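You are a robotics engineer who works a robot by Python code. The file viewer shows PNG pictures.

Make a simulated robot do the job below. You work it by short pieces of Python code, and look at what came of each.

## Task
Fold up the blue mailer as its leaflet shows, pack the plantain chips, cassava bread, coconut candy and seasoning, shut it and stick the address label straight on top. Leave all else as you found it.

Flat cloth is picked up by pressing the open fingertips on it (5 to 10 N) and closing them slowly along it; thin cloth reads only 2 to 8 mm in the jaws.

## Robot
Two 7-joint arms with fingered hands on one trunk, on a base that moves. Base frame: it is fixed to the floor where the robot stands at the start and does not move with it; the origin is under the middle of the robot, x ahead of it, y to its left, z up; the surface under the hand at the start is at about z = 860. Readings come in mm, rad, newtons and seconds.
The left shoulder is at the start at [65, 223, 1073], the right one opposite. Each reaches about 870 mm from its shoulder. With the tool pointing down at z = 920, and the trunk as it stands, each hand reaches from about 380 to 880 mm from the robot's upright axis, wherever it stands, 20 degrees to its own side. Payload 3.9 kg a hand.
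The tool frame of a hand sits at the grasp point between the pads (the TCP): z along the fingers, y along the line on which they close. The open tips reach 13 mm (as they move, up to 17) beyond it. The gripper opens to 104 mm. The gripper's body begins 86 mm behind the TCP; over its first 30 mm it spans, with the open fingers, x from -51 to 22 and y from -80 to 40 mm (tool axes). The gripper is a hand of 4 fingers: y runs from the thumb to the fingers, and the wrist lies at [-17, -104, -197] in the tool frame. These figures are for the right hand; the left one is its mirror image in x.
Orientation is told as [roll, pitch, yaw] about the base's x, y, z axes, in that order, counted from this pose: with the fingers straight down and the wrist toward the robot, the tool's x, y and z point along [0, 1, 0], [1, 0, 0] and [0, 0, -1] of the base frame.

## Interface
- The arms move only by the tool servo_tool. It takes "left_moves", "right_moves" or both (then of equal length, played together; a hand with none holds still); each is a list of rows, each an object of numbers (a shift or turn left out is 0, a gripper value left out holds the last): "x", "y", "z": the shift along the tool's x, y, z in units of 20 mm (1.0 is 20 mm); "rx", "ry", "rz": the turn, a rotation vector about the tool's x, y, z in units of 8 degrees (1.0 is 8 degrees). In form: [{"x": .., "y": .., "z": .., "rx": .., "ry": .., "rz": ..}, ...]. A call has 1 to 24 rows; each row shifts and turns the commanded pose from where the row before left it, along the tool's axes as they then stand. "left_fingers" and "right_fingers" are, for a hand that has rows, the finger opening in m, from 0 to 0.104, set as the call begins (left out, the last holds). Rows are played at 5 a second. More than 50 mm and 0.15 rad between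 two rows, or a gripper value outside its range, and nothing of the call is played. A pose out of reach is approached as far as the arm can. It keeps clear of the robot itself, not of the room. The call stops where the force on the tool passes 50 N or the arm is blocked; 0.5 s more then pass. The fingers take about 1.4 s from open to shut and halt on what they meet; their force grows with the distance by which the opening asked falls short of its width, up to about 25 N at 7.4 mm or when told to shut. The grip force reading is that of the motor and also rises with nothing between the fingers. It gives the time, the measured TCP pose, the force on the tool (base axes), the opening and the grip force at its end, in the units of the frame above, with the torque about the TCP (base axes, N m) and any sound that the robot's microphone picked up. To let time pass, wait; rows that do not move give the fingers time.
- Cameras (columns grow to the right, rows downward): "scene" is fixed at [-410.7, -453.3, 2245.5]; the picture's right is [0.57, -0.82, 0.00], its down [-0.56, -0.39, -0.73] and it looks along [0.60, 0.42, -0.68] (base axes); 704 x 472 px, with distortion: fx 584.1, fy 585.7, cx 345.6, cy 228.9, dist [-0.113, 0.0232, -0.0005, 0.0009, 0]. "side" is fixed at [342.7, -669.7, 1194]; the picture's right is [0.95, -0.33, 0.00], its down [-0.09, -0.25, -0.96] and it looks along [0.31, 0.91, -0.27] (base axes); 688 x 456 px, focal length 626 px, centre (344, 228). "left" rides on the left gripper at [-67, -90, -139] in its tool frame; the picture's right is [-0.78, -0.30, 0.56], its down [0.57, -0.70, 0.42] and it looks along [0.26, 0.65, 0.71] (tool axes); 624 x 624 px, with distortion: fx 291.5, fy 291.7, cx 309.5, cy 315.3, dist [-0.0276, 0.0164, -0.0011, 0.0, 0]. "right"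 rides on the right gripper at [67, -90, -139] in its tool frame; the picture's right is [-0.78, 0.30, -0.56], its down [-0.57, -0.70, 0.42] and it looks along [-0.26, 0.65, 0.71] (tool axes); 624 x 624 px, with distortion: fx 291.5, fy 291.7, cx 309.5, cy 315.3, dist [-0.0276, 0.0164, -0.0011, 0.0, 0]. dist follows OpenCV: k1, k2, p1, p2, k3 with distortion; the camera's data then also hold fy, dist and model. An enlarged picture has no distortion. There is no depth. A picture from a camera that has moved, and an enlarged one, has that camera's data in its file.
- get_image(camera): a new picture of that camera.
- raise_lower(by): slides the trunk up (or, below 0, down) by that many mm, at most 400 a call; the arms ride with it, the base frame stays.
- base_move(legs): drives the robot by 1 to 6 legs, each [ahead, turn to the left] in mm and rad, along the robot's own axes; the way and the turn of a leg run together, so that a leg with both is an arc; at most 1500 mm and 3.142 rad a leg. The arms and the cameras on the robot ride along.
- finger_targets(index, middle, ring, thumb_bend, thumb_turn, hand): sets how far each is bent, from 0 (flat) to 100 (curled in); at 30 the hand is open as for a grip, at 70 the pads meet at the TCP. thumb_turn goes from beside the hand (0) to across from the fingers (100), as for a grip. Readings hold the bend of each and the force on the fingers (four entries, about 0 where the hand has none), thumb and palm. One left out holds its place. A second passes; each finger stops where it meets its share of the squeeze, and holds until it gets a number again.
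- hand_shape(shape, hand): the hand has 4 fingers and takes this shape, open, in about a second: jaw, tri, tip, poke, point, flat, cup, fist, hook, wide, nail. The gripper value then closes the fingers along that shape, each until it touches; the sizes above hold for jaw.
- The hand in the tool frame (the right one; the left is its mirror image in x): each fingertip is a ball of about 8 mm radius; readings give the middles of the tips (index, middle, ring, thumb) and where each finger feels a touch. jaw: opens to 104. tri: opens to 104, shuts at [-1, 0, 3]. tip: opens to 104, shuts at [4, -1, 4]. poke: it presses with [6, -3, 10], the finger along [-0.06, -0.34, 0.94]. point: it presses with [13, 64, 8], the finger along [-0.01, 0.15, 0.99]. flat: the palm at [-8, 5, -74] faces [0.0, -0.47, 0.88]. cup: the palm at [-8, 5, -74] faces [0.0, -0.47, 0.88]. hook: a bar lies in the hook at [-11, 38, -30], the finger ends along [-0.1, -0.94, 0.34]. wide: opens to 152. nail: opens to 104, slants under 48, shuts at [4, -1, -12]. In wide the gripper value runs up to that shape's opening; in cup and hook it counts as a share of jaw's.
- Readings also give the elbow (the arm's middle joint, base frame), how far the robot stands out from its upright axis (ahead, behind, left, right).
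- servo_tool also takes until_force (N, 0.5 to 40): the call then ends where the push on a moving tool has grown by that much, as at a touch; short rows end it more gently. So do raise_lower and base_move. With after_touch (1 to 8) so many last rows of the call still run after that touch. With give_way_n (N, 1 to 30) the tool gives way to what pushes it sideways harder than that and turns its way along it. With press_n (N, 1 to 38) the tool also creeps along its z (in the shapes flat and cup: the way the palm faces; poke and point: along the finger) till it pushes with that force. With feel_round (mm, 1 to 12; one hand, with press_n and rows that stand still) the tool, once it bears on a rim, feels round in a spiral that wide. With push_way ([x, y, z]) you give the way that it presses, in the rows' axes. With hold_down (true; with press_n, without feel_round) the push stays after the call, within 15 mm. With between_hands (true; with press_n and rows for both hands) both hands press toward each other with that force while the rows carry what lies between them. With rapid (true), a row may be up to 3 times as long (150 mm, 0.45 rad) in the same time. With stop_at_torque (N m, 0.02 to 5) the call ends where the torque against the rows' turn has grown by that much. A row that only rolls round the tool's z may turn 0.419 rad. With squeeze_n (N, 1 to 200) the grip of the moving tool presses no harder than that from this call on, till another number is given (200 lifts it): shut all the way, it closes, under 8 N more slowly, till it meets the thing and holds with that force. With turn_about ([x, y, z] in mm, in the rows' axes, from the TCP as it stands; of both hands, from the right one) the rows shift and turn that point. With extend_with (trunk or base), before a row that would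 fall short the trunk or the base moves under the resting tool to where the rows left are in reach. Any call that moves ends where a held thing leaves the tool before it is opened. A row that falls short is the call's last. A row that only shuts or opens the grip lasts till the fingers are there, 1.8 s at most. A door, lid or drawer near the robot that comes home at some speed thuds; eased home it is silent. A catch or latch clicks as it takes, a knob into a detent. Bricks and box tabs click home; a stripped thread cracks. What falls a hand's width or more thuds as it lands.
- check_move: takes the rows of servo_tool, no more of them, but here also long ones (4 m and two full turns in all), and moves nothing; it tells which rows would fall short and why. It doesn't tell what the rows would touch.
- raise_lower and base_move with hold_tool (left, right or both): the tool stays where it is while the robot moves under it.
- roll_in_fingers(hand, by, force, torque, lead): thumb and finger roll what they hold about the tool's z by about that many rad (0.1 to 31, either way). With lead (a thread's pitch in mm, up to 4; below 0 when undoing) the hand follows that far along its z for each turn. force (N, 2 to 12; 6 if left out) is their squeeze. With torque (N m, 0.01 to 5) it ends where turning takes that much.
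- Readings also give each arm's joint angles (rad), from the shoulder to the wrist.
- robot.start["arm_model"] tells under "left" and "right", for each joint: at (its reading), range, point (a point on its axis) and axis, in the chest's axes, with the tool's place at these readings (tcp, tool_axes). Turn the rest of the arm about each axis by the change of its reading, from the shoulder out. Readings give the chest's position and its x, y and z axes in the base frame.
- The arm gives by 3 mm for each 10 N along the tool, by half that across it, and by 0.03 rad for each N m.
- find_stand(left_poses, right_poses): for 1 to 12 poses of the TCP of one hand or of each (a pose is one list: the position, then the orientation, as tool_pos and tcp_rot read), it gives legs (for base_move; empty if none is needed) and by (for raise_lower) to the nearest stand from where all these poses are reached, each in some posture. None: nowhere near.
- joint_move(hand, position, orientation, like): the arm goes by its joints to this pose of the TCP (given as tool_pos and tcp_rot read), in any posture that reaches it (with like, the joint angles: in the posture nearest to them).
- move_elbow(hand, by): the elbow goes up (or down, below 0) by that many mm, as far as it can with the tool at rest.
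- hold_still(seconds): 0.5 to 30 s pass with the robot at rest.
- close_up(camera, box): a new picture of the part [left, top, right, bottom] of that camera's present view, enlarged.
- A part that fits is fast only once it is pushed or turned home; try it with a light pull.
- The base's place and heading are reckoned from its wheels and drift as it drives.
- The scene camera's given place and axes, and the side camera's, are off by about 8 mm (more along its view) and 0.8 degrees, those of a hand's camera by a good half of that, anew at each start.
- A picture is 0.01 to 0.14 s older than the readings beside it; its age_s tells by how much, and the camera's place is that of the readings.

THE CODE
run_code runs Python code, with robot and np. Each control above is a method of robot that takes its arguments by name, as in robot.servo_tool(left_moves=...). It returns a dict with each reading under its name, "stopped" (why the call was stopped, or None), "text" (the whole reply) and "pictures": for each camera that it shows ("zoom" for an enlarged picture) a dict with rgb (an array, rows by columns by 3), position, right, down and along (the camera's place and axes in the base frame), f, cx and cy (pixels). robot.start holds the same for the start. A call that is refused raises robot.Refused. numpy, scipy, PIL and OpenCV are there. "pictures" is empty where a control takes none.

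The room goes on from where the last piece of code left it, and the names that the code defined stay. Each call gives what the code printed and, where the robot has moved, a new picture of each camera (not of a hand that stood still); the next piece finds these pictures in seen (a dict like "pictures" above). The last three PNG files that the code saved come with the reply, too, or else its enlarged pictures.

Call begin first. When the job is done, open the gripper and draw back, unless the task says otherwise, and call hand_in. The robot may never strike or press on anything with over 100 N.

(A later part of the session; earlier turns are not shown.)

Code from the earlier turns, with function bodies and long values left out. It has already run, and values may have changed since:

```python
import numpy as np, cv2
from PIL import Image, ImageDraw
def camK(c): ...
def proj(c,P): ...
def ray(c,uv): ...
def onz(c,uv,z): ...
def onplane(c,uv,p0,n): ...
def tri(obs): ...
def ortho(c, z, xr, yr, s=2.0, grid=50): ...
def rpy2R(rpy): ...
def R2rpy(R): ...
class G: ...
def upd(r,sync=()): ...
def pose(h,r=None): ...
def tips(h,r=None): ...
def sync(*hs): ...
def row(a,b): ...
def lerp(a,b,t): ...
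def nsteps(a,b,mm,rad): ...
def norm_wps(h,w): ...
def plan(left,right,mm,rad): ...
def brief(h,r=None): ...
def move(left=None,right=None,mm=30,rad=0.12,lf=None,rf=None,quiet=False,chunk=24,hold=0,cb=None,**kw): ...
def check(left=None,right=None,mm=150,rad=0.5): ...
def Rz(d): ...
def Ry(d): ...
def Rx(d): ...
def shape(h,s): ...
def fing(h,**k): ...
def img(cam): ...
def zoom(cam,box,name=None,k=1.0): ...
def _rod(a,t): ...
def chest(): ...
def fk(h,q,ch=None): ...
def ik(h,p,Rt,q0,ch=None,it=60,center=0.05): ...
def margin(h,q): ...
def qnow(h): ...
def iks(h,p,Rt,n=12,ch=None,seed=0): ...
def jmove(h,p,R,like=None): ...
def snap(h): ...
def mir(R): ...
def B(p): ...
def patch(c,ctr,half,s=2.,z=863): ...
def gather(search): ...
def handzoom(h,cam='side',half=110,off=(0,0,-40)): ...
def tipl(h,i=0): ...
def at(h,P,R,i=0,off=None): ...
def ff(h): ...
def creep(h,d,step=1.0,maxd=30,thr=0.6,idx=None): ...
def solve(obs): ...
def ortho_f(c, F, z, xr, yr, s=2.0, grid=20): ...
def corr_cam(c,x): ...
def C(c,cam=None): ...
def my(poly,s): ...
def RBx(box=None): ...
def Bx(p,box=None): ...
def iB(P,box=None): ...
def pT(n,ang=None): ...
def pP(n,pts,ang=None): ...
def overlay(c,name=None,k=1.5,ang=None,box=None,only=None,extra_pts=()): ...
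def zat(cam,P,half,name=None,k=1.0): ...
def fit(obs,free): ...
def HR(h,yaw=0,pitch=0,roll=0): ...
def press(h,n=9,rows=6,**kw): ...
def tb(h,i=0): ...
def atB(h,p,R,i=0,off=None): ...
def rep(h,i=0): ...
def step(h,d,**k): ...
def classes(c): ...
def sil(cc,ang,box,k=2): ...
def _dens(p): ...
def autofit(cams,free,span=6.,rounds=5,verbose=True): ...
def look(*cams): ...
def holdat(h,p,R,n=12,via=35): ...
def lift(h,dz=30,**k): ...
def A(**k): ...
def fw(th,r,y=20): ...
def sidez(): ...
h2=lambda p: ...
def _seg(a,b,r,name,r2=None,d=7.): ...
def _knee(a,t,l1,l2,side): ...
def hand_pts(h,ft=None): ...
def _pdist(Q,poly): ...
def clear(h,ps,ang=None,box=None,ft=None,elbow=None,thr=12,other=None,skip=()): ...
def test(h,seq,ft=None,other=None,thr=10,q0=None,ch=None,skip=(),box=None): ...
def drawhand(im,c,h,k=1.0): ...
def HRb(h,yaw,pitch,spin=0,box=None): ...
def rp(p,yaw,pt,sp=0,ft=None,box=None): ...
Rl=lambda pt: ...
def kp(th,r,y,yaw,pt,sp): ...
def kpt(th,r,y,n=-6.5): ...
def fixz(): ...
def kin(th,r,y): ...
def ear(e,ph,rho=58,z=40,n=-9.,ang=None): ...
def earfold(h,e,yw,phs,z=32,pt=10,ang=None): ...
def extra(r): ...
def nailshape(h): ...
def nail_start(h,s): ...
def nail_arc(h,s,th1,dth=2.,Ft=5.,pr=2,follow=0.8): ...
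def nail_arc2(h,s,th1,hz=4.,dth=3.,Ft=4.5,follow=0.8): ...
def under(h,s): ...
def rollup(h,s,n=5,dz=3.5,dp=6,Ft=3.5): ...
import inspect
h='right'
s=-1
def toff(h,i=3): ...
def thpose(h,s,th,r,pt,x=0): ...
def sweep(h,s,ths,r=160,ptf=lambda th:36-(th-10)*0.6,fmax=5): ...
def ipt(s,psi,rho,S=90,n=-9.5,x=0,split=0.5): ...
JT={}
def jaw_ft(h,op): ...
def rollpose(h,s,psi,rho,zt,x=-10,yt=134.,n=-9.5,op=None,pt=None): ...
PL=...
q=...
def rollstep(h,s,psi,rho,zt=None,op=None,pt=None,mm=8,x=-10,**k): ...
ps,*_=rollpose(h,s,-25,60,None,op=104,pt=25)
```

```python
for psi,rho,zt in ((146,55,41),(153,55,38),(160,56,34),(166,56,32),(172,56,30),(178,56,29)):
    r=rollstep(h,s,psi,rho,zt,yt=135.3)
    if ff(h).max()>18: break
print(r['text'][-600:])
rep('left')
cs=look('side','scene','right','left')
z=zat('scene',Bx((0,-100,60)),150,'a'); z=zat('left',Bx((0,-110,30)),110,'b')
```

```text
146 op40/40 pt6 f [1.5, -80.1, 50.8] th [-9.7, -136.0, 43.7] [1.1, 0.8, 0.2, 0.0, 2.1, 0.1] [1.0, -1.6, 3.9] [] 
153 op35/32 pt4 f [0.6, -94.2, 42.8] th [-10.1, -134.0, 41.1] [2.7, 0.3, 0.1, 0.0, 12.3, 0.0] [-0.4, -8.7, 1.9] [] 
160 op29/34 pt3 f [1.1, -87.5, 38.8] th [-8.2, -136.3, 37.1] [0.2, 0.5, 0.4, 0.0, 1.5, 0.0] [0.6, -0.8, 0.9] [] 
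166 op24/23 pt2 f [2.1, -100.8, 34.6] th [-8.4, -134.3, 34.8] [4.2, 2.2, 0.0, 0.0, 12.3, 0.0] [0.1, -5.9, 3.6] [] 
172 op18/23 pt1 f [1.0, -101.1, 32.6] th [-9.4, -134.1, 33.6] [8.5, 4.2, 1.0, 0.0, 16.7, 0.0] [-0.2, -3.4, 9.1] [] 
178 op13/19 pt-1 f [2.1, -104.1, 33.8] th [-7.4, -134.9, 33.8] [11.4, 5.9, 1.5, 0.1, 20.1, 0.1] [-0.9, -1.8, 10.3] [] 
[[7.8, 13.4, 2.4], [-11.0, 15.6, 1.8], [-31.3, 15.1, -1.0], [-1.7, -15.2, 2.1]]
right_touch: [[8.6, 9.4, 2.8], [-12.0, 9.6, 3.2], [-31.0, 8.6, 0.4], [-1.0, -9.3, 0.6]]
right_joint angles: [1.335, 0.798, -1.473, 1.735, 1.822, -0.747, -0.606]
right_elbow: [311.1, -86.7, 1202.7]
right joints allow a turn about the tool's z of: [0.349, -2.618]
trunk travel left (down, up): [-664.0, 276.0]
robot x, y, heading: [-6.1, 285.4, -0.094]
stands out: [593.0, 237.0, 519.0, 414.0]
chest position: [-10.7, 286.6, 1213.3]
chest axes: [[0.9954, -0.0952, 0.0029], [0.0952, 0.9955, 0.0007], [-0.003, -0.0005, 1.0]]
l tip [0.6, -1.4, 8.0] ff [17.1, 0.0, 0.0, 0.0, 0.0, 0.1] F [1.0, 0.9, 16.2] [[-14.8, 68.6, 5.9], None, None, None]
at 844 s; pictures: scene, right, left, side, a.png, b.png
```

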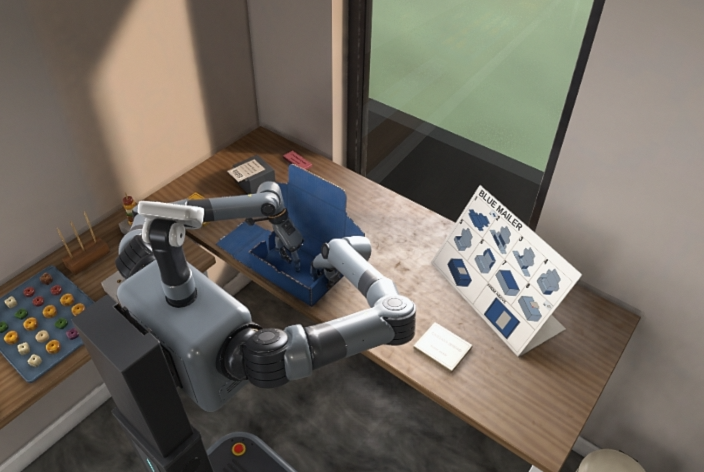

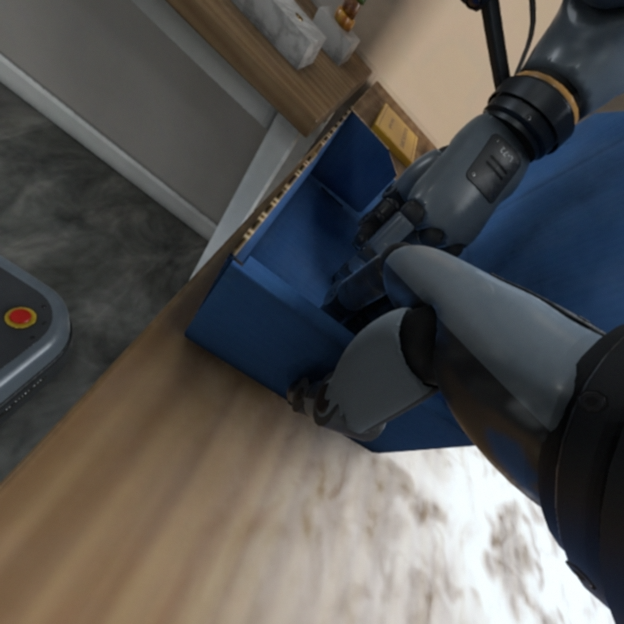

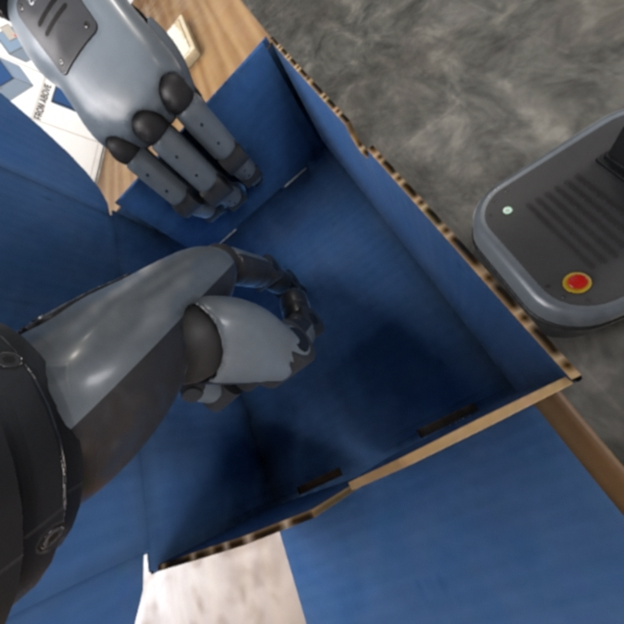

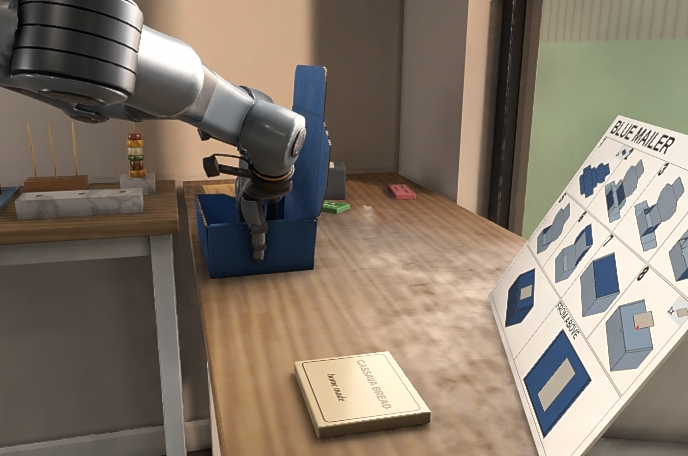

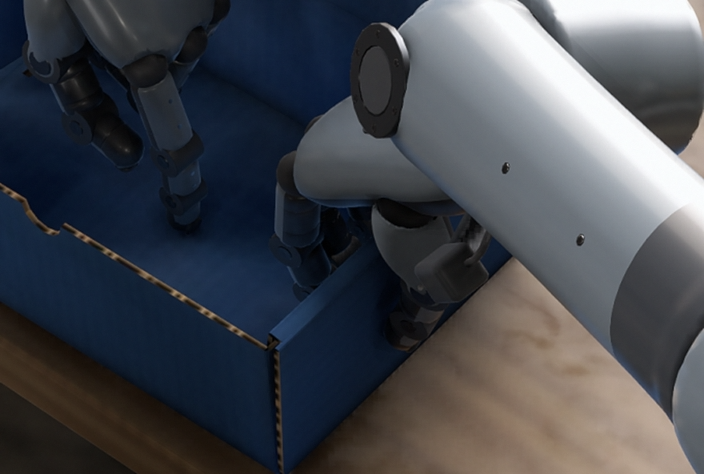

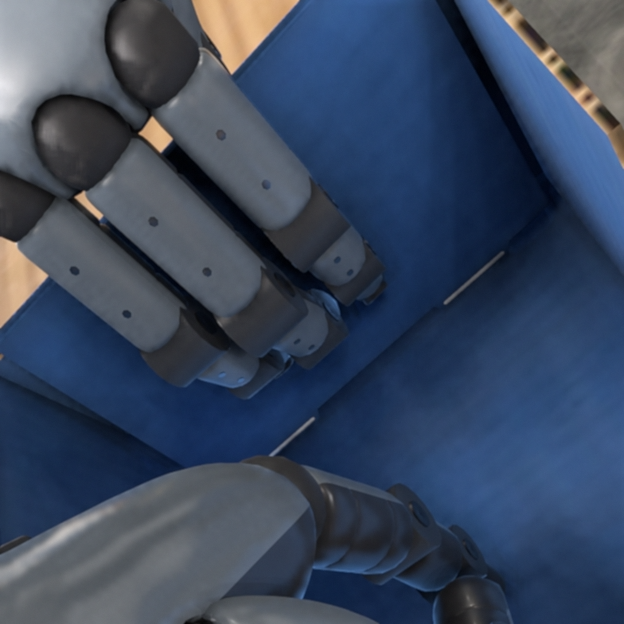

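```python
def st(h,r=None):
    r=r or G.st
    print('w',r[h+'_gripper_width'],'f',tb(h,1).tolist(),'th',tb(h,3).tolist(),ff(h).tolist(),np.round(np.array(r[h+'_wrist_force'])@RBx(),1).tolist(),[l for l in extra(r) if 'touch' not in l],r['stopped'] or '')
for d in (1.5,1.5,1.5):
    step(h,(0,0,d),hold=2); st(h)
    if (np.array(G.st[h+'_wrist_force']))[2]<1.5: break
move(right=G.cmd[h],rf=4,hold=5,quiet=True); st(h)
upd(robot.hold_still(seconds=2)); st(h)
cs=look('left')
z=zat('left',Bx((-30,-110,10)),70,'b')
```

```text
w 17.6 f [1.4, -104.0, 33.0] th [-8.2, -134.9, 35.0] [7.0, 4.3, 0.8, 0.1, 12.4, 0.0] [0.7, -0.9, 7.4] [] 
w 17.7 f [0.6, -105.6, 34.0] th [-8.2, -134.9, 35.0] [7.1, 4.5, 1.4, 0.0, 13.4, 0.0] [0.5, -0.6, 5.6] [] 
w 16.3 f [0.8, -106.0, 34.3] th [-9.6, -134.9, 35.8] [5.8, 3.7, 1.3, 0.0, 11.2, 0.0] [-0.3, 0.2, 2.5] [] 
w 10.6 f [2.4, -113.9, 34.9] th [-9.9, -134.4, 36.3] [7.1, 5.0, 1.2, 0.0, 18.5, 0.0] [0.1, -5.4, 0.7] [] 
w 10.5 f [2.4, -113.9, 34.8] th [-9.9, -134.4, 36.3] [6.1, 4.9, 1.9, 0.1, 18.5, 0.0] [-0.1, -6.4, 1.5] []
at 851 s; pictures: scene, right, side, b.png
```

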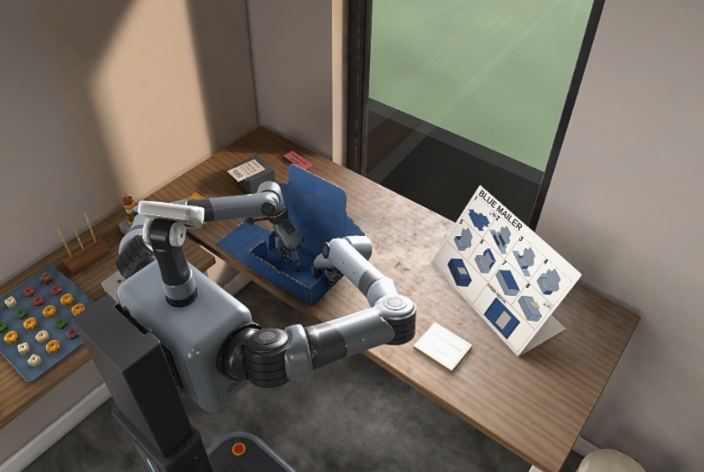

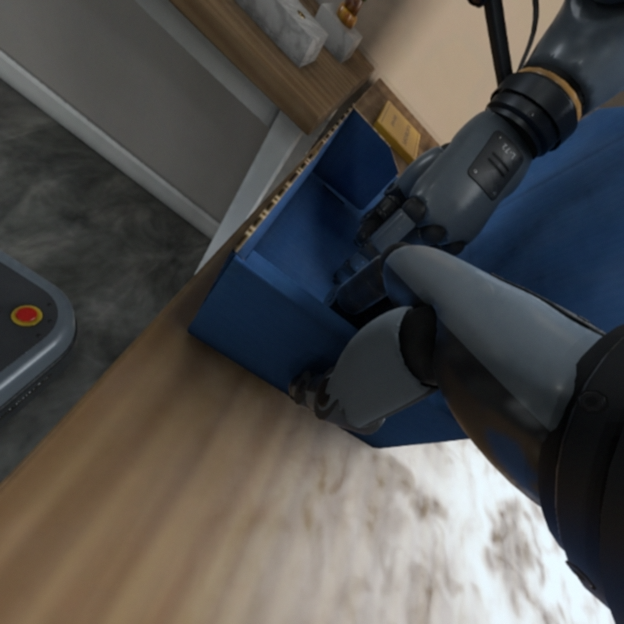

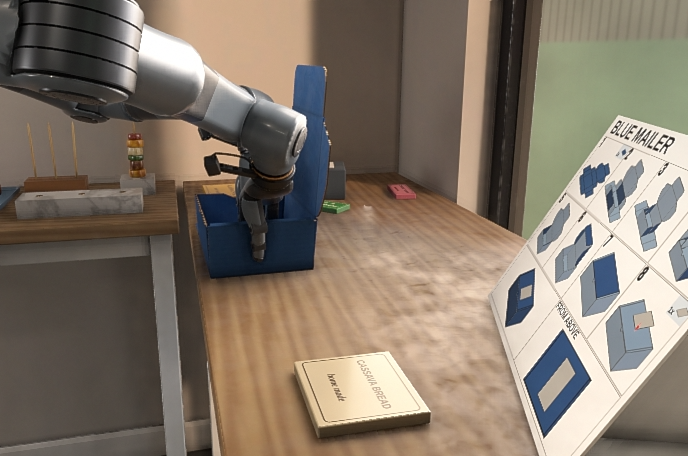

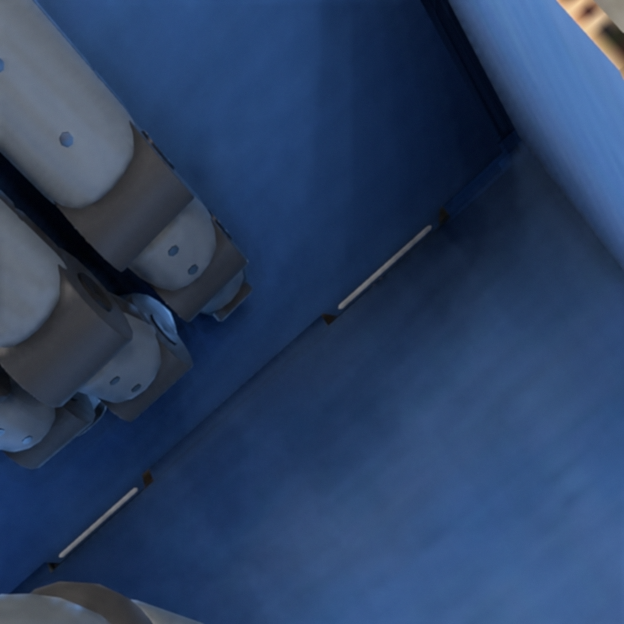

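```python
print([k for k in G.st.keys()])
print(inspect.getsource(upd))
r=step(h,(0,-2.5,0),hold=2); st(h); print(r['text'][:300])
for d in (2,2,1.5):
    r=step(h,(0,0,-d),hold=2); st(h)
print(r['text'])
cs=look('left')
z=zat('left',Bx((-42,-118,5)),35,'b')
```

```text
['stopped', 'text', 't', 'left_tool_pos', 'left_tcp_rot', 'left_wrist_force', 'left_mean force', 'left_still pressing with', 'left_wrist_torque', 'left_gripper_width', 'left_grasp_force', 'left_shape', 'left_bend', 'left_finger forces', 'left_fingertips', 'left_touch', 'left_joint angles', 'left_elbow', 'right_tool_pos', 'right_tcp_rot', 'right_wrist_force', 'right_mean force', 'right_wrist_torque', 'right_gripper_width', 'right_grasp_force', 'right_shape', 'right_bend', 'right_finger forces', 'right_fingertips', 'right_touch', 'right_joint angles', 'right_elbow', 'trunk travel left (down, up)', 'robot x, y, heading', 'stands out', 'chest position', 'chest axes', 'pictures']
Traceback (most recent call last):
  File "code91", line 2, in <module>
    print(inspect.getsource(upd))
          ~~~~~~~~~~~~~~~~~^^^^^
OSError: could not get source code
at 851 s; pictures: none, as the robot has not moved
```

```python
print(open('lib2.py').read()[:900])
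r=step(h,(0,-2.5,0),hold=2); st(h); print(r['text'][:300])
for d in (2,2,1.5):
    r=step(h,(0,0,-d),hold=2); st(h)
print(r['text'])
cs=look('left')
z=zat('left',Bx((-42,-118,5)),35,'b')
```

```text
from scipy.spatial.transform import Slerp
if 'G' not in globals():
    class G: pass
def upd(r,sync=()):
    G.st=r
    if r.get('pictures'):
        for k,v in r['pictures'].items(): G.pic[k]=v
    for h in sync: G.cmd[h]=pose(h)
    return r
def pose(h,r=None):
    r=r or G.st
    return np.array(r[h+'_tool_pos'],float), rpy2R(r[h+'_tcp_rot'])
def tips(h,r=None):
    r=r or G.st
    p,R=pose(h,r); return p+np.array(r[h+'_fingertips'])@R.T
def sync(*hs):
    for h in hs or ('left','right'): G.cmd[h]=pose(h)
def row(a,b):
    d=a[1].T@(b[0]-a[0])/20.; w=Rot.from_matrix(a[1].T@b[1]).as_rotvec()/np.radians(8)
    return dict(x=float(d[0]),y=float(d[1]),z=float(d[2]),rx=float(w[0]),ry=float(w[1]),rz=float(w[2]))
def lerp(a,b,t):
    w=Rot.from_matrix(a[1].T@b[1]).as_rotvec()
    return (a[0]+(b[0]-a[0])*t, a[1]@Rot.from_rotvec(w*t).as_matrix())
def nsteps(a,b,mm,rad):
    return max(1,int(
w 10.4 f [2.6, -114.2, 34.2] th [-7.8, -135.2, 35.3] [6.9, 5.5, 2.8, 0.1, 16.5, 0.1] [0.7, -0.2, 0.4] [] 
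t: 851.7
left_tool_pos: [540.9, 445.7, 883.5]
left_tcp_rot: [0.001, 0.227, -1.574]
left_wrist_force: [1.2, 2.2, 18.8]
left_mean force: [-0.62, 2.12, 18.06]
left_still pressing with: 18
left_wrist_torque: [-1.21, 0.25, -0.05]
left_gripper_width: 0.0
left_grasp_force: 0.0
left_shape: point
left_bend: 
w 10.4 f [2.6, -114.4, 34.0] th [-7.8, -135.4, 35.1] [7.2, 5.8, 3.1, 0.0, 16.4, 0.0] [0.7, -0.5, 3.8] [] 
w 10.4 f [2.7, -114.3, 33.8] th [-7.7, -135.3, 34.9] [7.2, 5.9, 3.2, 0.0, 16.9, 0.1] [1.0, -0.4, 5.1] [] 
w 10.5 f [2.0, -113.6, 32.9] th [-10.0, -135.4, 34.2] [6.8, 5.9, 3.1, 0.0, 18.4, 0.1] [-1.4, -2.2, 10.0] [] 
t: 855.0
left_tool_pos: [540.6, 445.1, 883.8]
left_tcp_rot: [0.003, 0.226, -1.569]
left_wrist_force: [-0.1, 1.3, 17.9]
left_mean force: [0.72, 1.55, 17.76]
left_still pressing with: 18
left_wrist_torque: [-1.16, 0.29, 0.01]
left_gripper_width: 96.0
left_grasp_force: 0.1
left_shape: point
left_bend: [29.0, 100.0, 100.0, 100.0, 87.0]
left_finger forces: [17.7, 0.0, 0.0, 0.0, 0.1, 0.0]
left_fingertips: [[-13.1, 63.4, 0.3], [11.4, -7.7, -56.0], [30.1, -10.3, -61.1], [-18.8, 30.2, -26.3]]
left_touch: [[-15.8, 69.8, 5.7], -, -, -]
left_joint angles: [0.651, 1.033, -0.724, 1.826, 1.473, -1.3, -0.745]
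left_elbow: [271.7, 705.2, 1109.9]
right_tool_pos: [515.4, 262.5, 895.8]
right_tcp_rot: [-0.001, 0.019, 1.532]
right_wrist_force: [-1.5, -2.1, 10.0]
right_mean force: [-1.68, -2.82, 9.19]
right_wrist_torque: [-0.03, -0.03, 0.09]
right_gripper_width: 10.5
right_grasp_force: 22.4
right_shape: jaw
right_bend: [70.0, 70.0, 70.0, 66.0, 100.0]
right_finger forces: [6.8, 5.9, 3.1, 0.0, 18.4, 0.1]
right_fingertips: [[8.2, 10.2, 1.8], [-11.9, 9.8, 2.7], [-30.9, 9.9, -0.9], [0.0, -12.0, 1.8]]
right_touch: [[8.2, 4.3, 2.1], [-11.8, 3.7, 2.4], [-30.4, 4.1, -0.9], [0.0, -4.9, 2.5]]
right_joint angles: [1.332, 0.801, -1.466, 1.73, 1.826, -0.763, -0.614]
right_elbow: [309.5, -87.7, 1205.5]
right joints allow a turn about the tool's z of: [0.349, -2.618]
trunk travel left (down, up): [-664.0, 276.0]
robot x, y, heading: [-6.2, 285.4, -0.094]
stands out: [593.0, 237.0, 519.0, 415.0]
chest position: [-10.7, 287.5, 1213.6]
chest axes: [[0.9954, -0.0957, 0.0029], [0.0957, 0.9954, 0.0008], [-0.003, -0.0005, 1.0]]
at 855 s; pictures: scene, left, side, b.png
```

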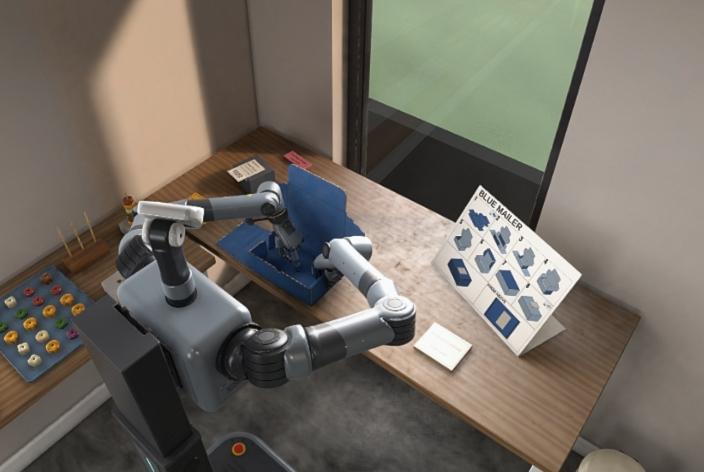

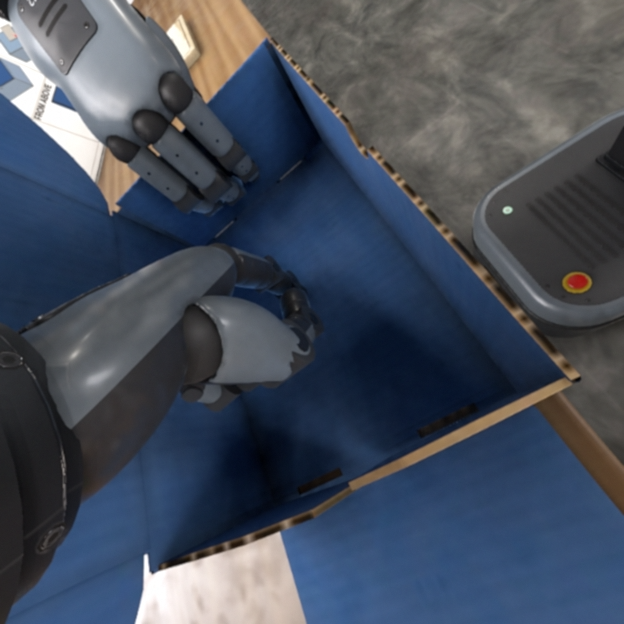

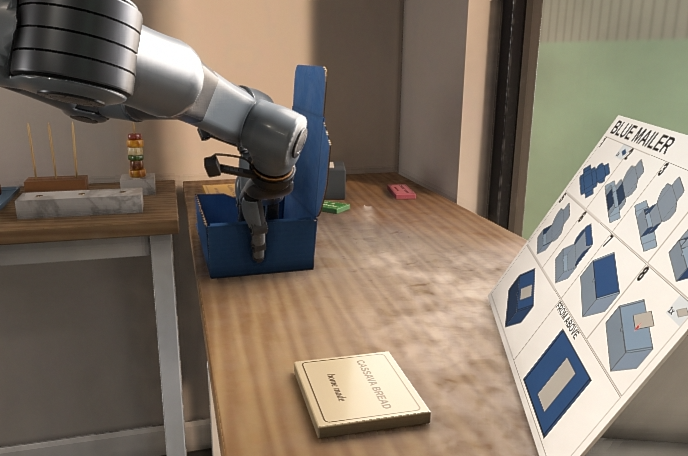

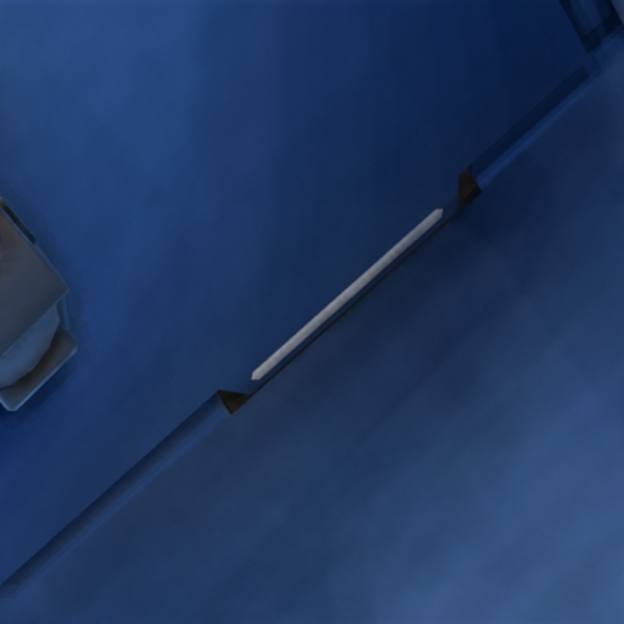

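```python
BASEKEYS=set(k.replace('left_','').replace('right_','') for k in G.st.keys())
G.log=[]
def upd(r,sync=()):
    G.st=r
    if r.get('pictures'):
        for k,v in r['pictures'].items(): G.pic[k]=v
    for h in sync: G.cmd[h]=pose(h)
    nk={k:r[k] for k in r if k.replace('left_','').replace('right_','') not in BASEKEYS}
    ls=[l for l in r['text'].split('\n') if any(w in l.lower() for w in ('click','sound','heard','thud','crack','microphone','snap'))]
    if nk or ls: print('  ** ',r.get('t'),nk,ls); G.log.append((r.get('t'),nk,ls))
    return r
step(h,(0,0,2.5),hold=2); move(right=G.cmd[h],rf=0,hold=6,quiet=True); st(h)
upd(robot.hold_still(seconds=10)); st(h)
for op in (14,20,28,40):
    move(right=G.cmd[h],rf=op,hold=4,quiet=True); st(h)
cs=look('left')
z=zat('left',Bx((-42,-118,5)),35,'b'); z=zat('left',Bx((0,-118,35)),110,'a')
```

```text
w 9.3 f [1.9, -113.3, 33.3] th [-9.5, -133.9, 33.8] [8.5, 6.7, 3.0, 0.0, 19.7, 0.0] [-0.2, -1.7, 6.1] [] 
w 7.9 f [2.6, -113.9, 33.5] th [-8.8, -134.5, 34.0] [8.6, 8.2, 1.4, 0.1, 19.7, 0.1] [-0.6, -1.1, 6.6] [] 
w 14.7 f [1.9, -111.5, 33.9] th [-8.7, -137.6, 35.6] [0.3, 0.2, 2.9, 0.0, 0.2, 0.0] [1.2, 2.8, -0.4] [] 
w 19.6 f [0.3, -106.0, 32.3] th [-9.2, -143.5, 34.0] [0.0, 0.0, 0.1, 0.0, 0.0, 0.0] [0.0, -1.0, -0.8] [] 
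w 27.3 f [0.4, -101.6, 24.1] th [-10.0, -145.7, 26.2] [0.0, 0.0, 0.0, 0.0, 0.1, 0.0] [-0.6, 0.2, -0.3] [] 
w 38.4 f [1.5, -97.5, 30.9] th [-8.5, -152.7, 33.4] [0.0, 0.0, 0.0, 0.1, 0.0, 0.1] [0.2, 0.8, -0.7] []
at 876 s; pictures: scene, right, left, side, b.png, a.png
```

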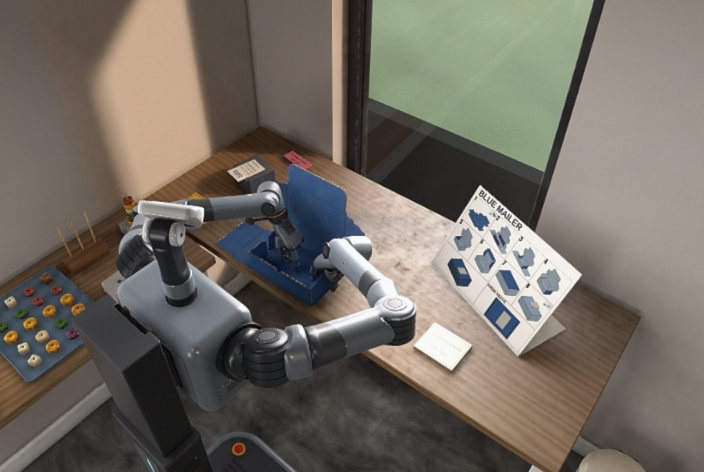

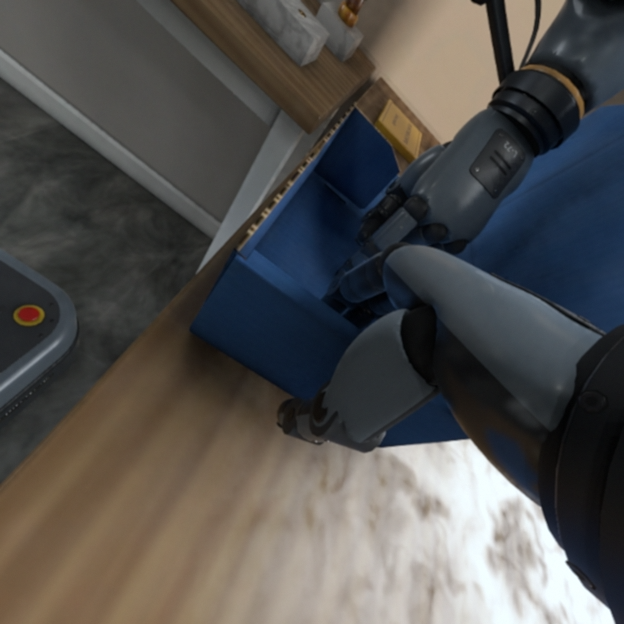

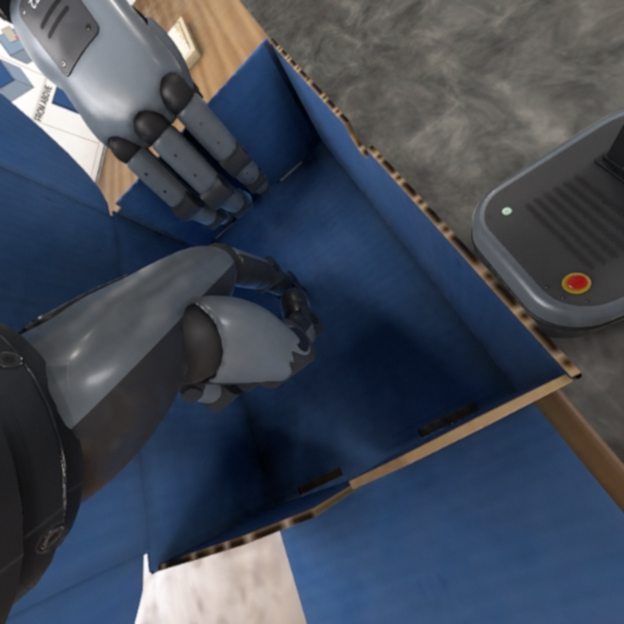

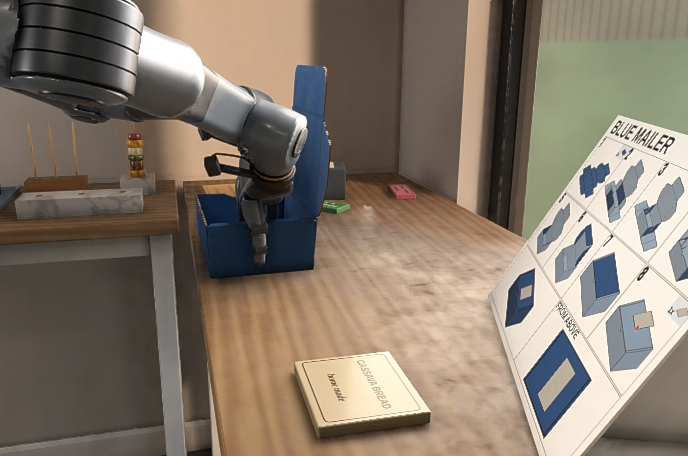

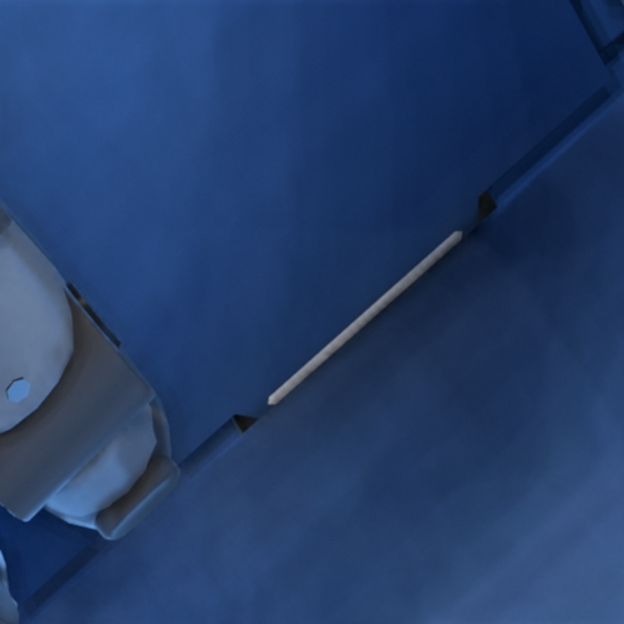

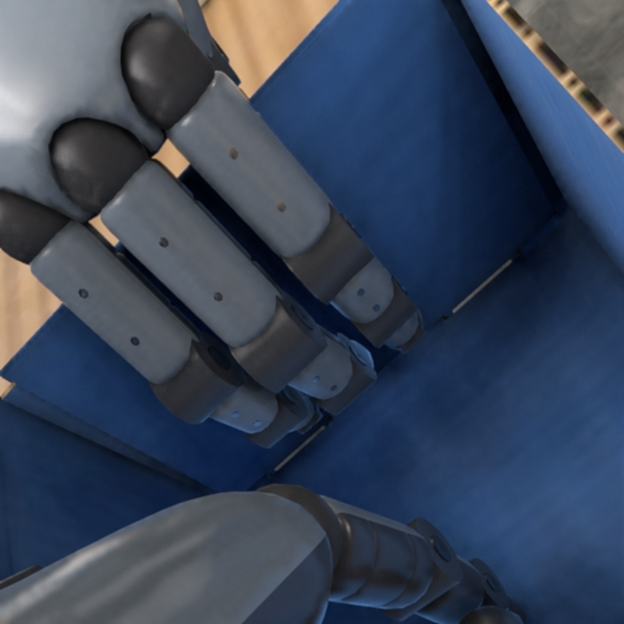

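```python
G.ang.update(SR=90,MR=90,IR=90,eFR=90,eKR=90,K=87)
sync('left'); step('left',(0,0,12),mm=6); step('left',(-10,20,110),mm=20); rep('left')
step('right',(0,0,26),mm=10); st('right')
zz=fixz(); autofit(zz,['K','lid','F','x','y','yaw'],span=3)
overlay(zz[1],'a',1.3)
NB=dict(x=548.,y=185.,yaw=-4.5)
ftn=np.array([[6.7,-12.9,-43.5],[-10.8,-3.0,-46.6],[-29.8,-7.1,-54.5],[0.5,-30.5,-13.4]])*[-1,1,1]
ob=G.box; G.box=NB
def P_(h,p,R,off): return (Bx(p)-R@np.array(off,float),R)
seq=[]
for th in (10,30,50,70,88):
    t=np.radians(th); seq.append((P_('left',(0,124.5+160*np.cos(t),1.5+160*np.sin(t)),HR('left',90,36-(th-10)*0.6),ftn[3]),A(SL=th+3),str(th)))
test('left',seq,ft=ftn,thr=12)
ftp=np.array([[13.5,63,0],[-11.4,-7.7,-56],[-30.1,-10.3,-61.1],[18.8,30.2,-26.3]])
test('right',[(P_('right',(0,-121,60),HR('right',90,0),(0,0,0)),G.ang,'pinch')],thr=5)
test('right',[(P_('right',(0,-5,10),HR('right',88,-15),ftp[0]),G.ang,'hold')],ft=ftp,thr=12)
G.box=ob
```

```text
**  877.4 {"left joints allow a turn about the tool's z of": [2.618, -2.269]} []
  **  879.3 {"left joints allow a turn about the tool's z of": [2.618, -3.142]} []
l tip [-11.3, 15.9, 132.2] ff [0.0, 0.0, 0.0, 0.0, 0.0, 0.1] F [0.1, 0.9, -0.3] None
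w 38.7 f [2.7, -97.2, 56.4] th [-7.3, -152.5, 59.0] [0.1, 0.0, 0.0, 0.1, 0.0, 0.1] [0.7, 0.8, -0.7] [] 
fit {'K': 84.0, 'lid': 1.2, 'F': 89.0, 'x': 530.0, 'y': 386.3, 'yaw': -2.1}
10 m0.51(j6) IL/thTip:-1 IL/thD:1 IL/thM:5
30 m0.62(j6) IL/thTip:-1 IL/thD:2 IL/thM:7
50 m0.70(j6) IL/thTip:-1 IL/thD:3 IL/thM:8
70 m0.74(j4) IL/thTip:-1 IL/thD:4 IL/thM:10
88 m0.76(j6) IL/thTip:-1 IL/thD:5 IL/thM:11
pinch m0.80(j6) 
hold m0.87(j6) base/idxTip:-1 desk/idxTip:2 base/idxD:8 desk/idxD:11
at 881 s; pictures: scene, right, left, side, a.png
```

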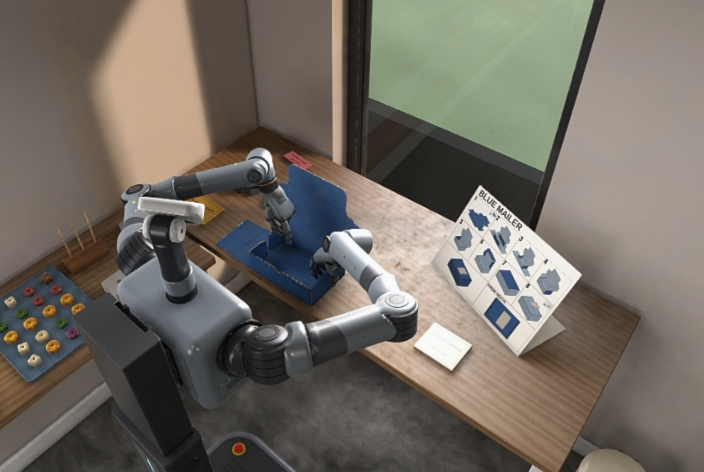

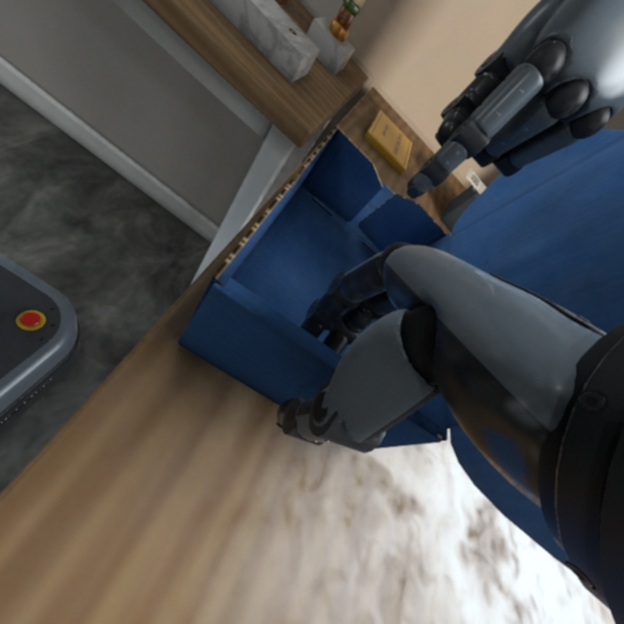

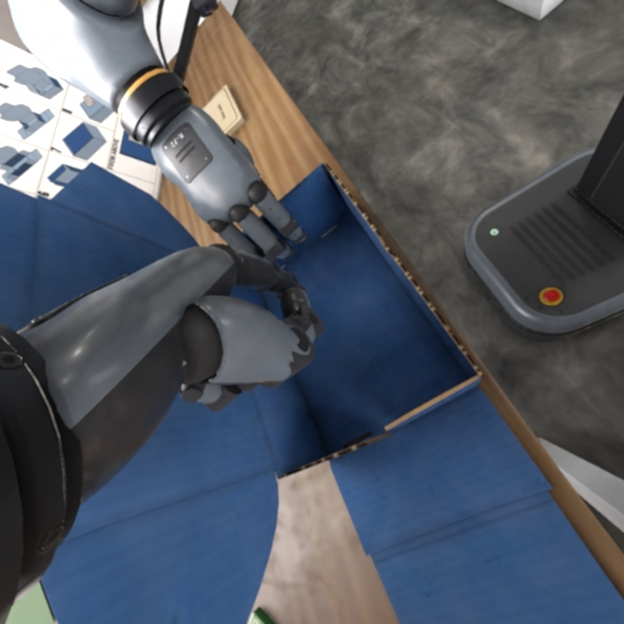

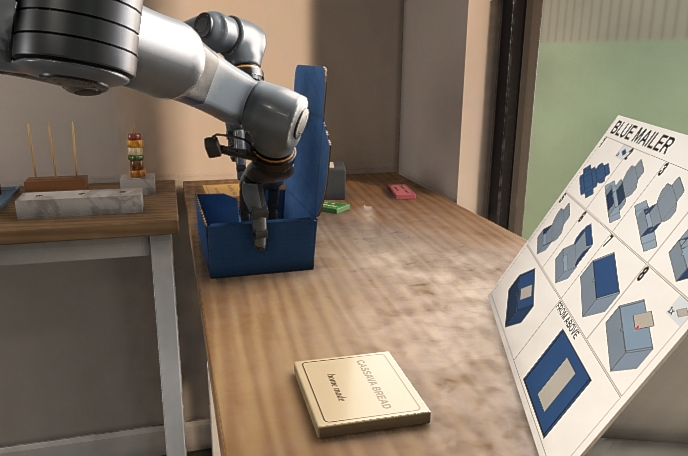

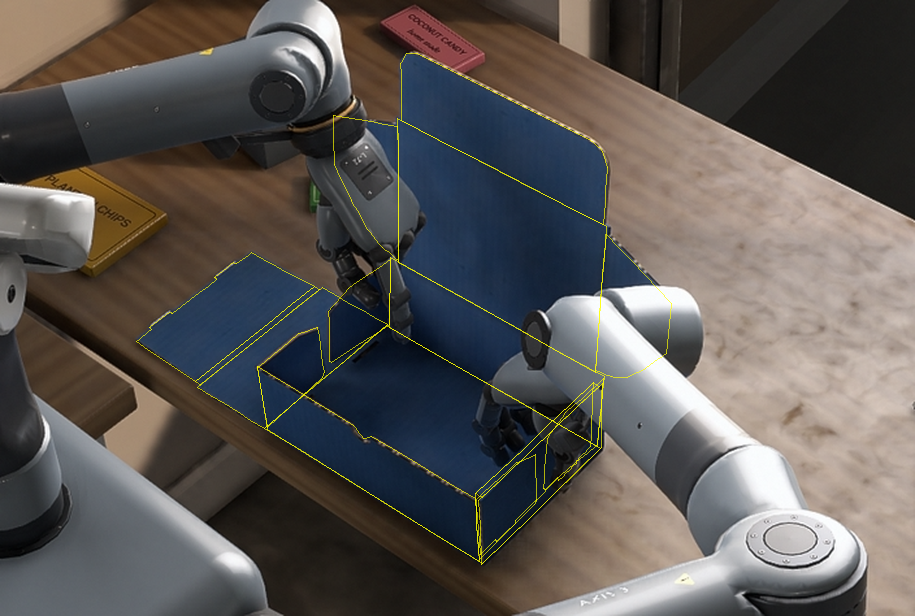

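```python
BASEKEYS.add("left joints allow a turn about the tool's z of")
step('left',(-10,60,40),mm=20)
move(right=G.cmd['right'],rf=0,hold=7,quiet=True,squeeze_n=16); st('right')
def carry(h,NBx,dz=0,mm=14,rad=0.05,**k):
    "move the hand so that the held box goes from G.box to NBx"
    p,R=G.cmd[h]; Rr=RBx(NBx)@RBx().T; r=move(**{h:(Bx(iB(p)+[0,0,dz],NBx),Rr@R)},mm=mm,rad=rad,quiet=True,**k); G.box=dict(NBx); st(h); return r
F=np.array(G.st['right_wrist_force'])@RBx(); step('right',(0,F[1]/2.2,0)); st('right')
carry('right',NB)
zz=look('side','scene'); zz=[zat('side',Bx((0,0,110)),330),zat('scene',Bx((0,40,110)),420)]
autofit(zz,['K','lid','x','y','yaw'],span=3)
overlay(zz[1],'a',1.3)
```

```text
w 3.4 f [2.6, -117.2, 56.5] th [-8.2, -138.9, 58.4] [8.6, 5.2, 2.6, 0.1, 16.1, 0.0] [0.1, -0.3, -0.5] [] 
w 3.4 f [2.6, -117.2, 56.5] th [-8.2, -138.9, 58.4] [8.4, 5.2, 2.6, 0.1, 16.3, 0.0] [-0.1, -0.5, -0.8] [] 
w 3.3 f [1.4, -116.8, 59.5] th [-8.1, -136.2, 60.1] [9.4, 4.9, 1.8, 0.0, 16.4, 0.0] [-0.5, -0.5, -0.6] [] 
fit {'K': 84.0, 'lid': 0.1, 'x': 550.8, 'y': 184.2, 'yaw': -7.1}
at 889 s; pictures: scene, right, left, side, a.png
```

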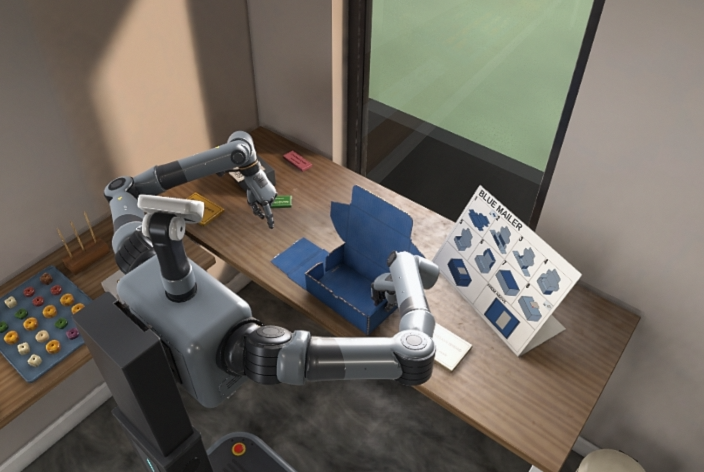

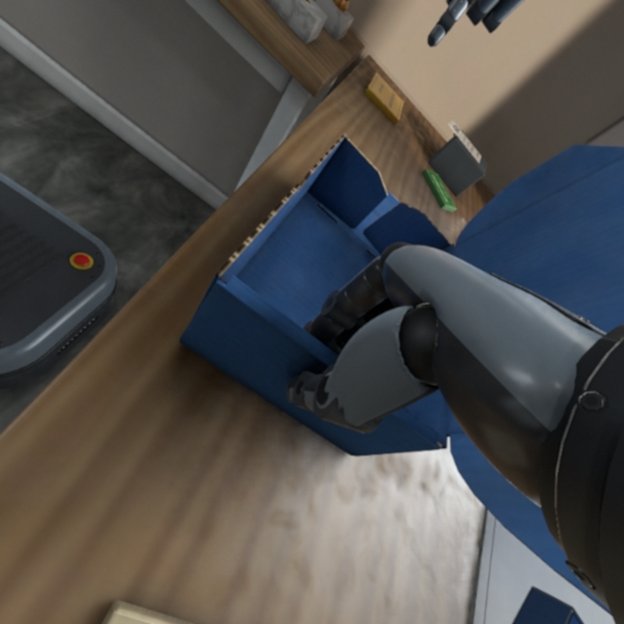

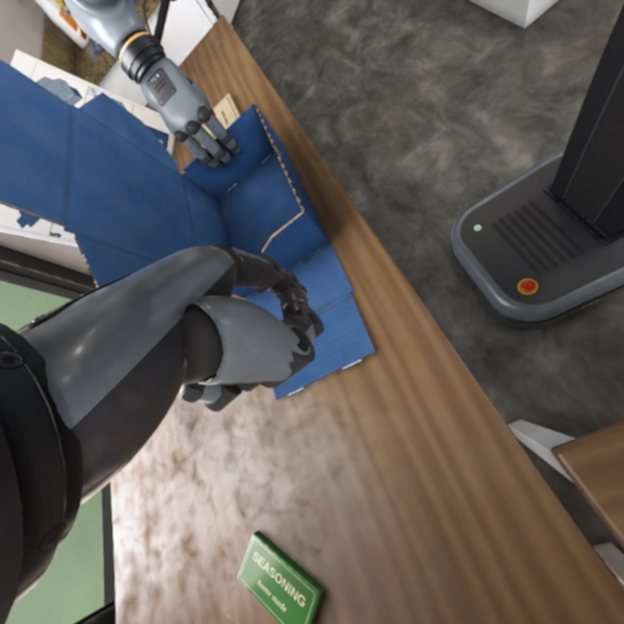

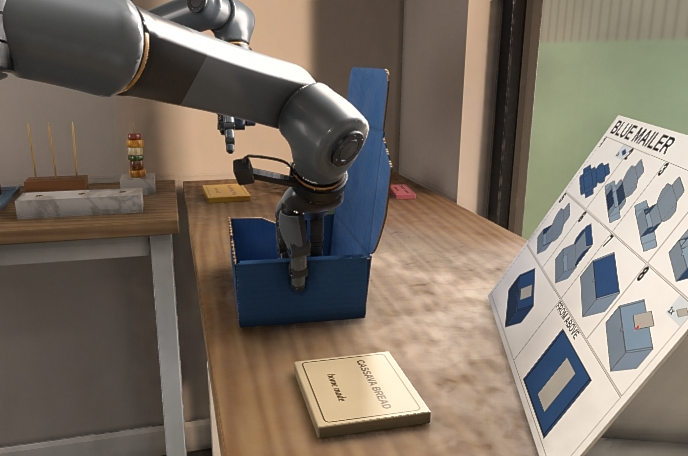

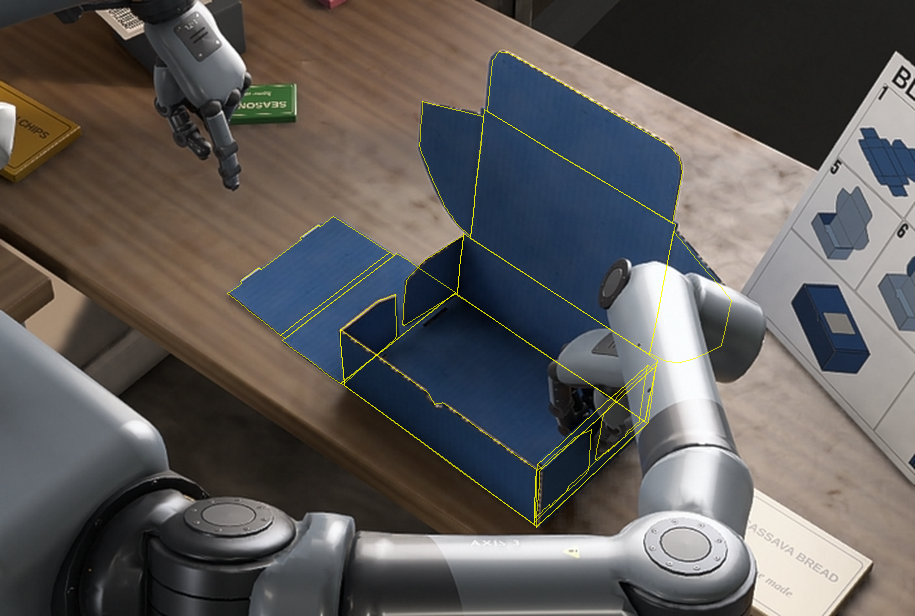

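```python
h='left'; s=1
nailshape('left')
ps=atB(h,(0,345,30),HR(h,90,36),3)
test(h,[((ps[0]+[0,0,120],ps[1]),G.ang,'hi'),(ps,G.ang,'lo')],thr=40)
print(check(left=[(ps[0]+[0,0,120],ps[1]),ps]))
move(left=[(ps[0]+[0,0,120],ps[1]),ps],mm=25)
def tiltbox(d,steps=4,piv=(0,-126,0)):
    for i in range(steps):
        c0=Bx(piv); Rr=RBx()@Rx(d/steps)@RBx().T; c,Rc=G.cmd['right']
        move(right=(c0+Rr@(c-c0),Rr@Rc),quiet=True); st('right')
step('right',(0,0,-3),hold=1); st('right')
tiltbox(7.5)
cs=look('side','scene','left','right')
zz=[zat('side',Bx((0,60,80)),250),zat('scene',Bx((0,120,60)),300)]
G.ang.update(rol=6.,dz=13.,SL=-1)
autofit(zz,['rol','dz','SL','x','y','yaw'],span=2)
overlay(zz[1],'a',1.3); z=zat('left',Bx((0,290,40)),120); overlay(z,'b',1.2)
```

```text
[[-6.5, -9.7, -40.2], [10.6, -2.9, -45.6], [30.1, -6.9, -54.1], [0.2, -31.3, -13.3]]
hi m0.36(j6) 
lo m0.36(j6) desk/thM:21 desk/thD:22 desk/thTip:22
every row is in reach
left fingertips at the last pose, as now bent (base frame): [[585.0, 526.0, 924.0], [603.0, 521.0, 933.0], [623.0, 527.0, 937.0], [593.0, 526.0, 889.0]]
L p=[588.2, 494.2, 895.5] err=[-0.8, 0.4, -2.1] rerr=0.3 F=[-0.2, 0.8, -0.8] w=21.8 ff=[0.0, 0.0, 0.0, 0.0, 0.0, 0.0] elb=[290.0, 653.0, 1080.0]
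w 1.8 f [2.9, -116.0, 57.3] th [-7.0, -136.0, 58.9] [9.8, 5.6, 0.9, 0.0, 16.8, 0.1] [-0.0, 0.2, 3.7] [] 
w 1.8 f [3.0, -117.8, 56.6] th [-7.0, -137.8, 57.5] [10.1, 6.1, 1.1, 0.0, 16.4, 0.0] [1.4, 1.4, 1.7] [] 
w 1.8 f [1.1, -118.7, 56.4] th [-8.7, -138.7, 56.7] [11.2, 5.4, 1.7, 0.1, 16.6, 0.0] [0.1, 1.3, 3.5] [] 
w 1.8 f [2.3, -120.7, 58.1] th [-7.6, -140.8, 57.8] [11.2, 5.5, 1.6, 0.0, 17.0, 0.1] [0.5, 2.5, 3.3] [] 
w 1.8 f [1.9, -124.3, 57.5] th [-7.9, -144.4, 56.6] [11.3, 5.6, 1.8, 0.0, 17.3, 0.0] [0.2, 0.7, 3.2] [] 
fit {'rol': 0.5, 'dz': -0.6, 'SL': -0.8, 'x': 551.4, 'y': 180.1, 'yaw': -7.3}
at 901 s; pictures: scene, right, left, side, a.png, b.png
```

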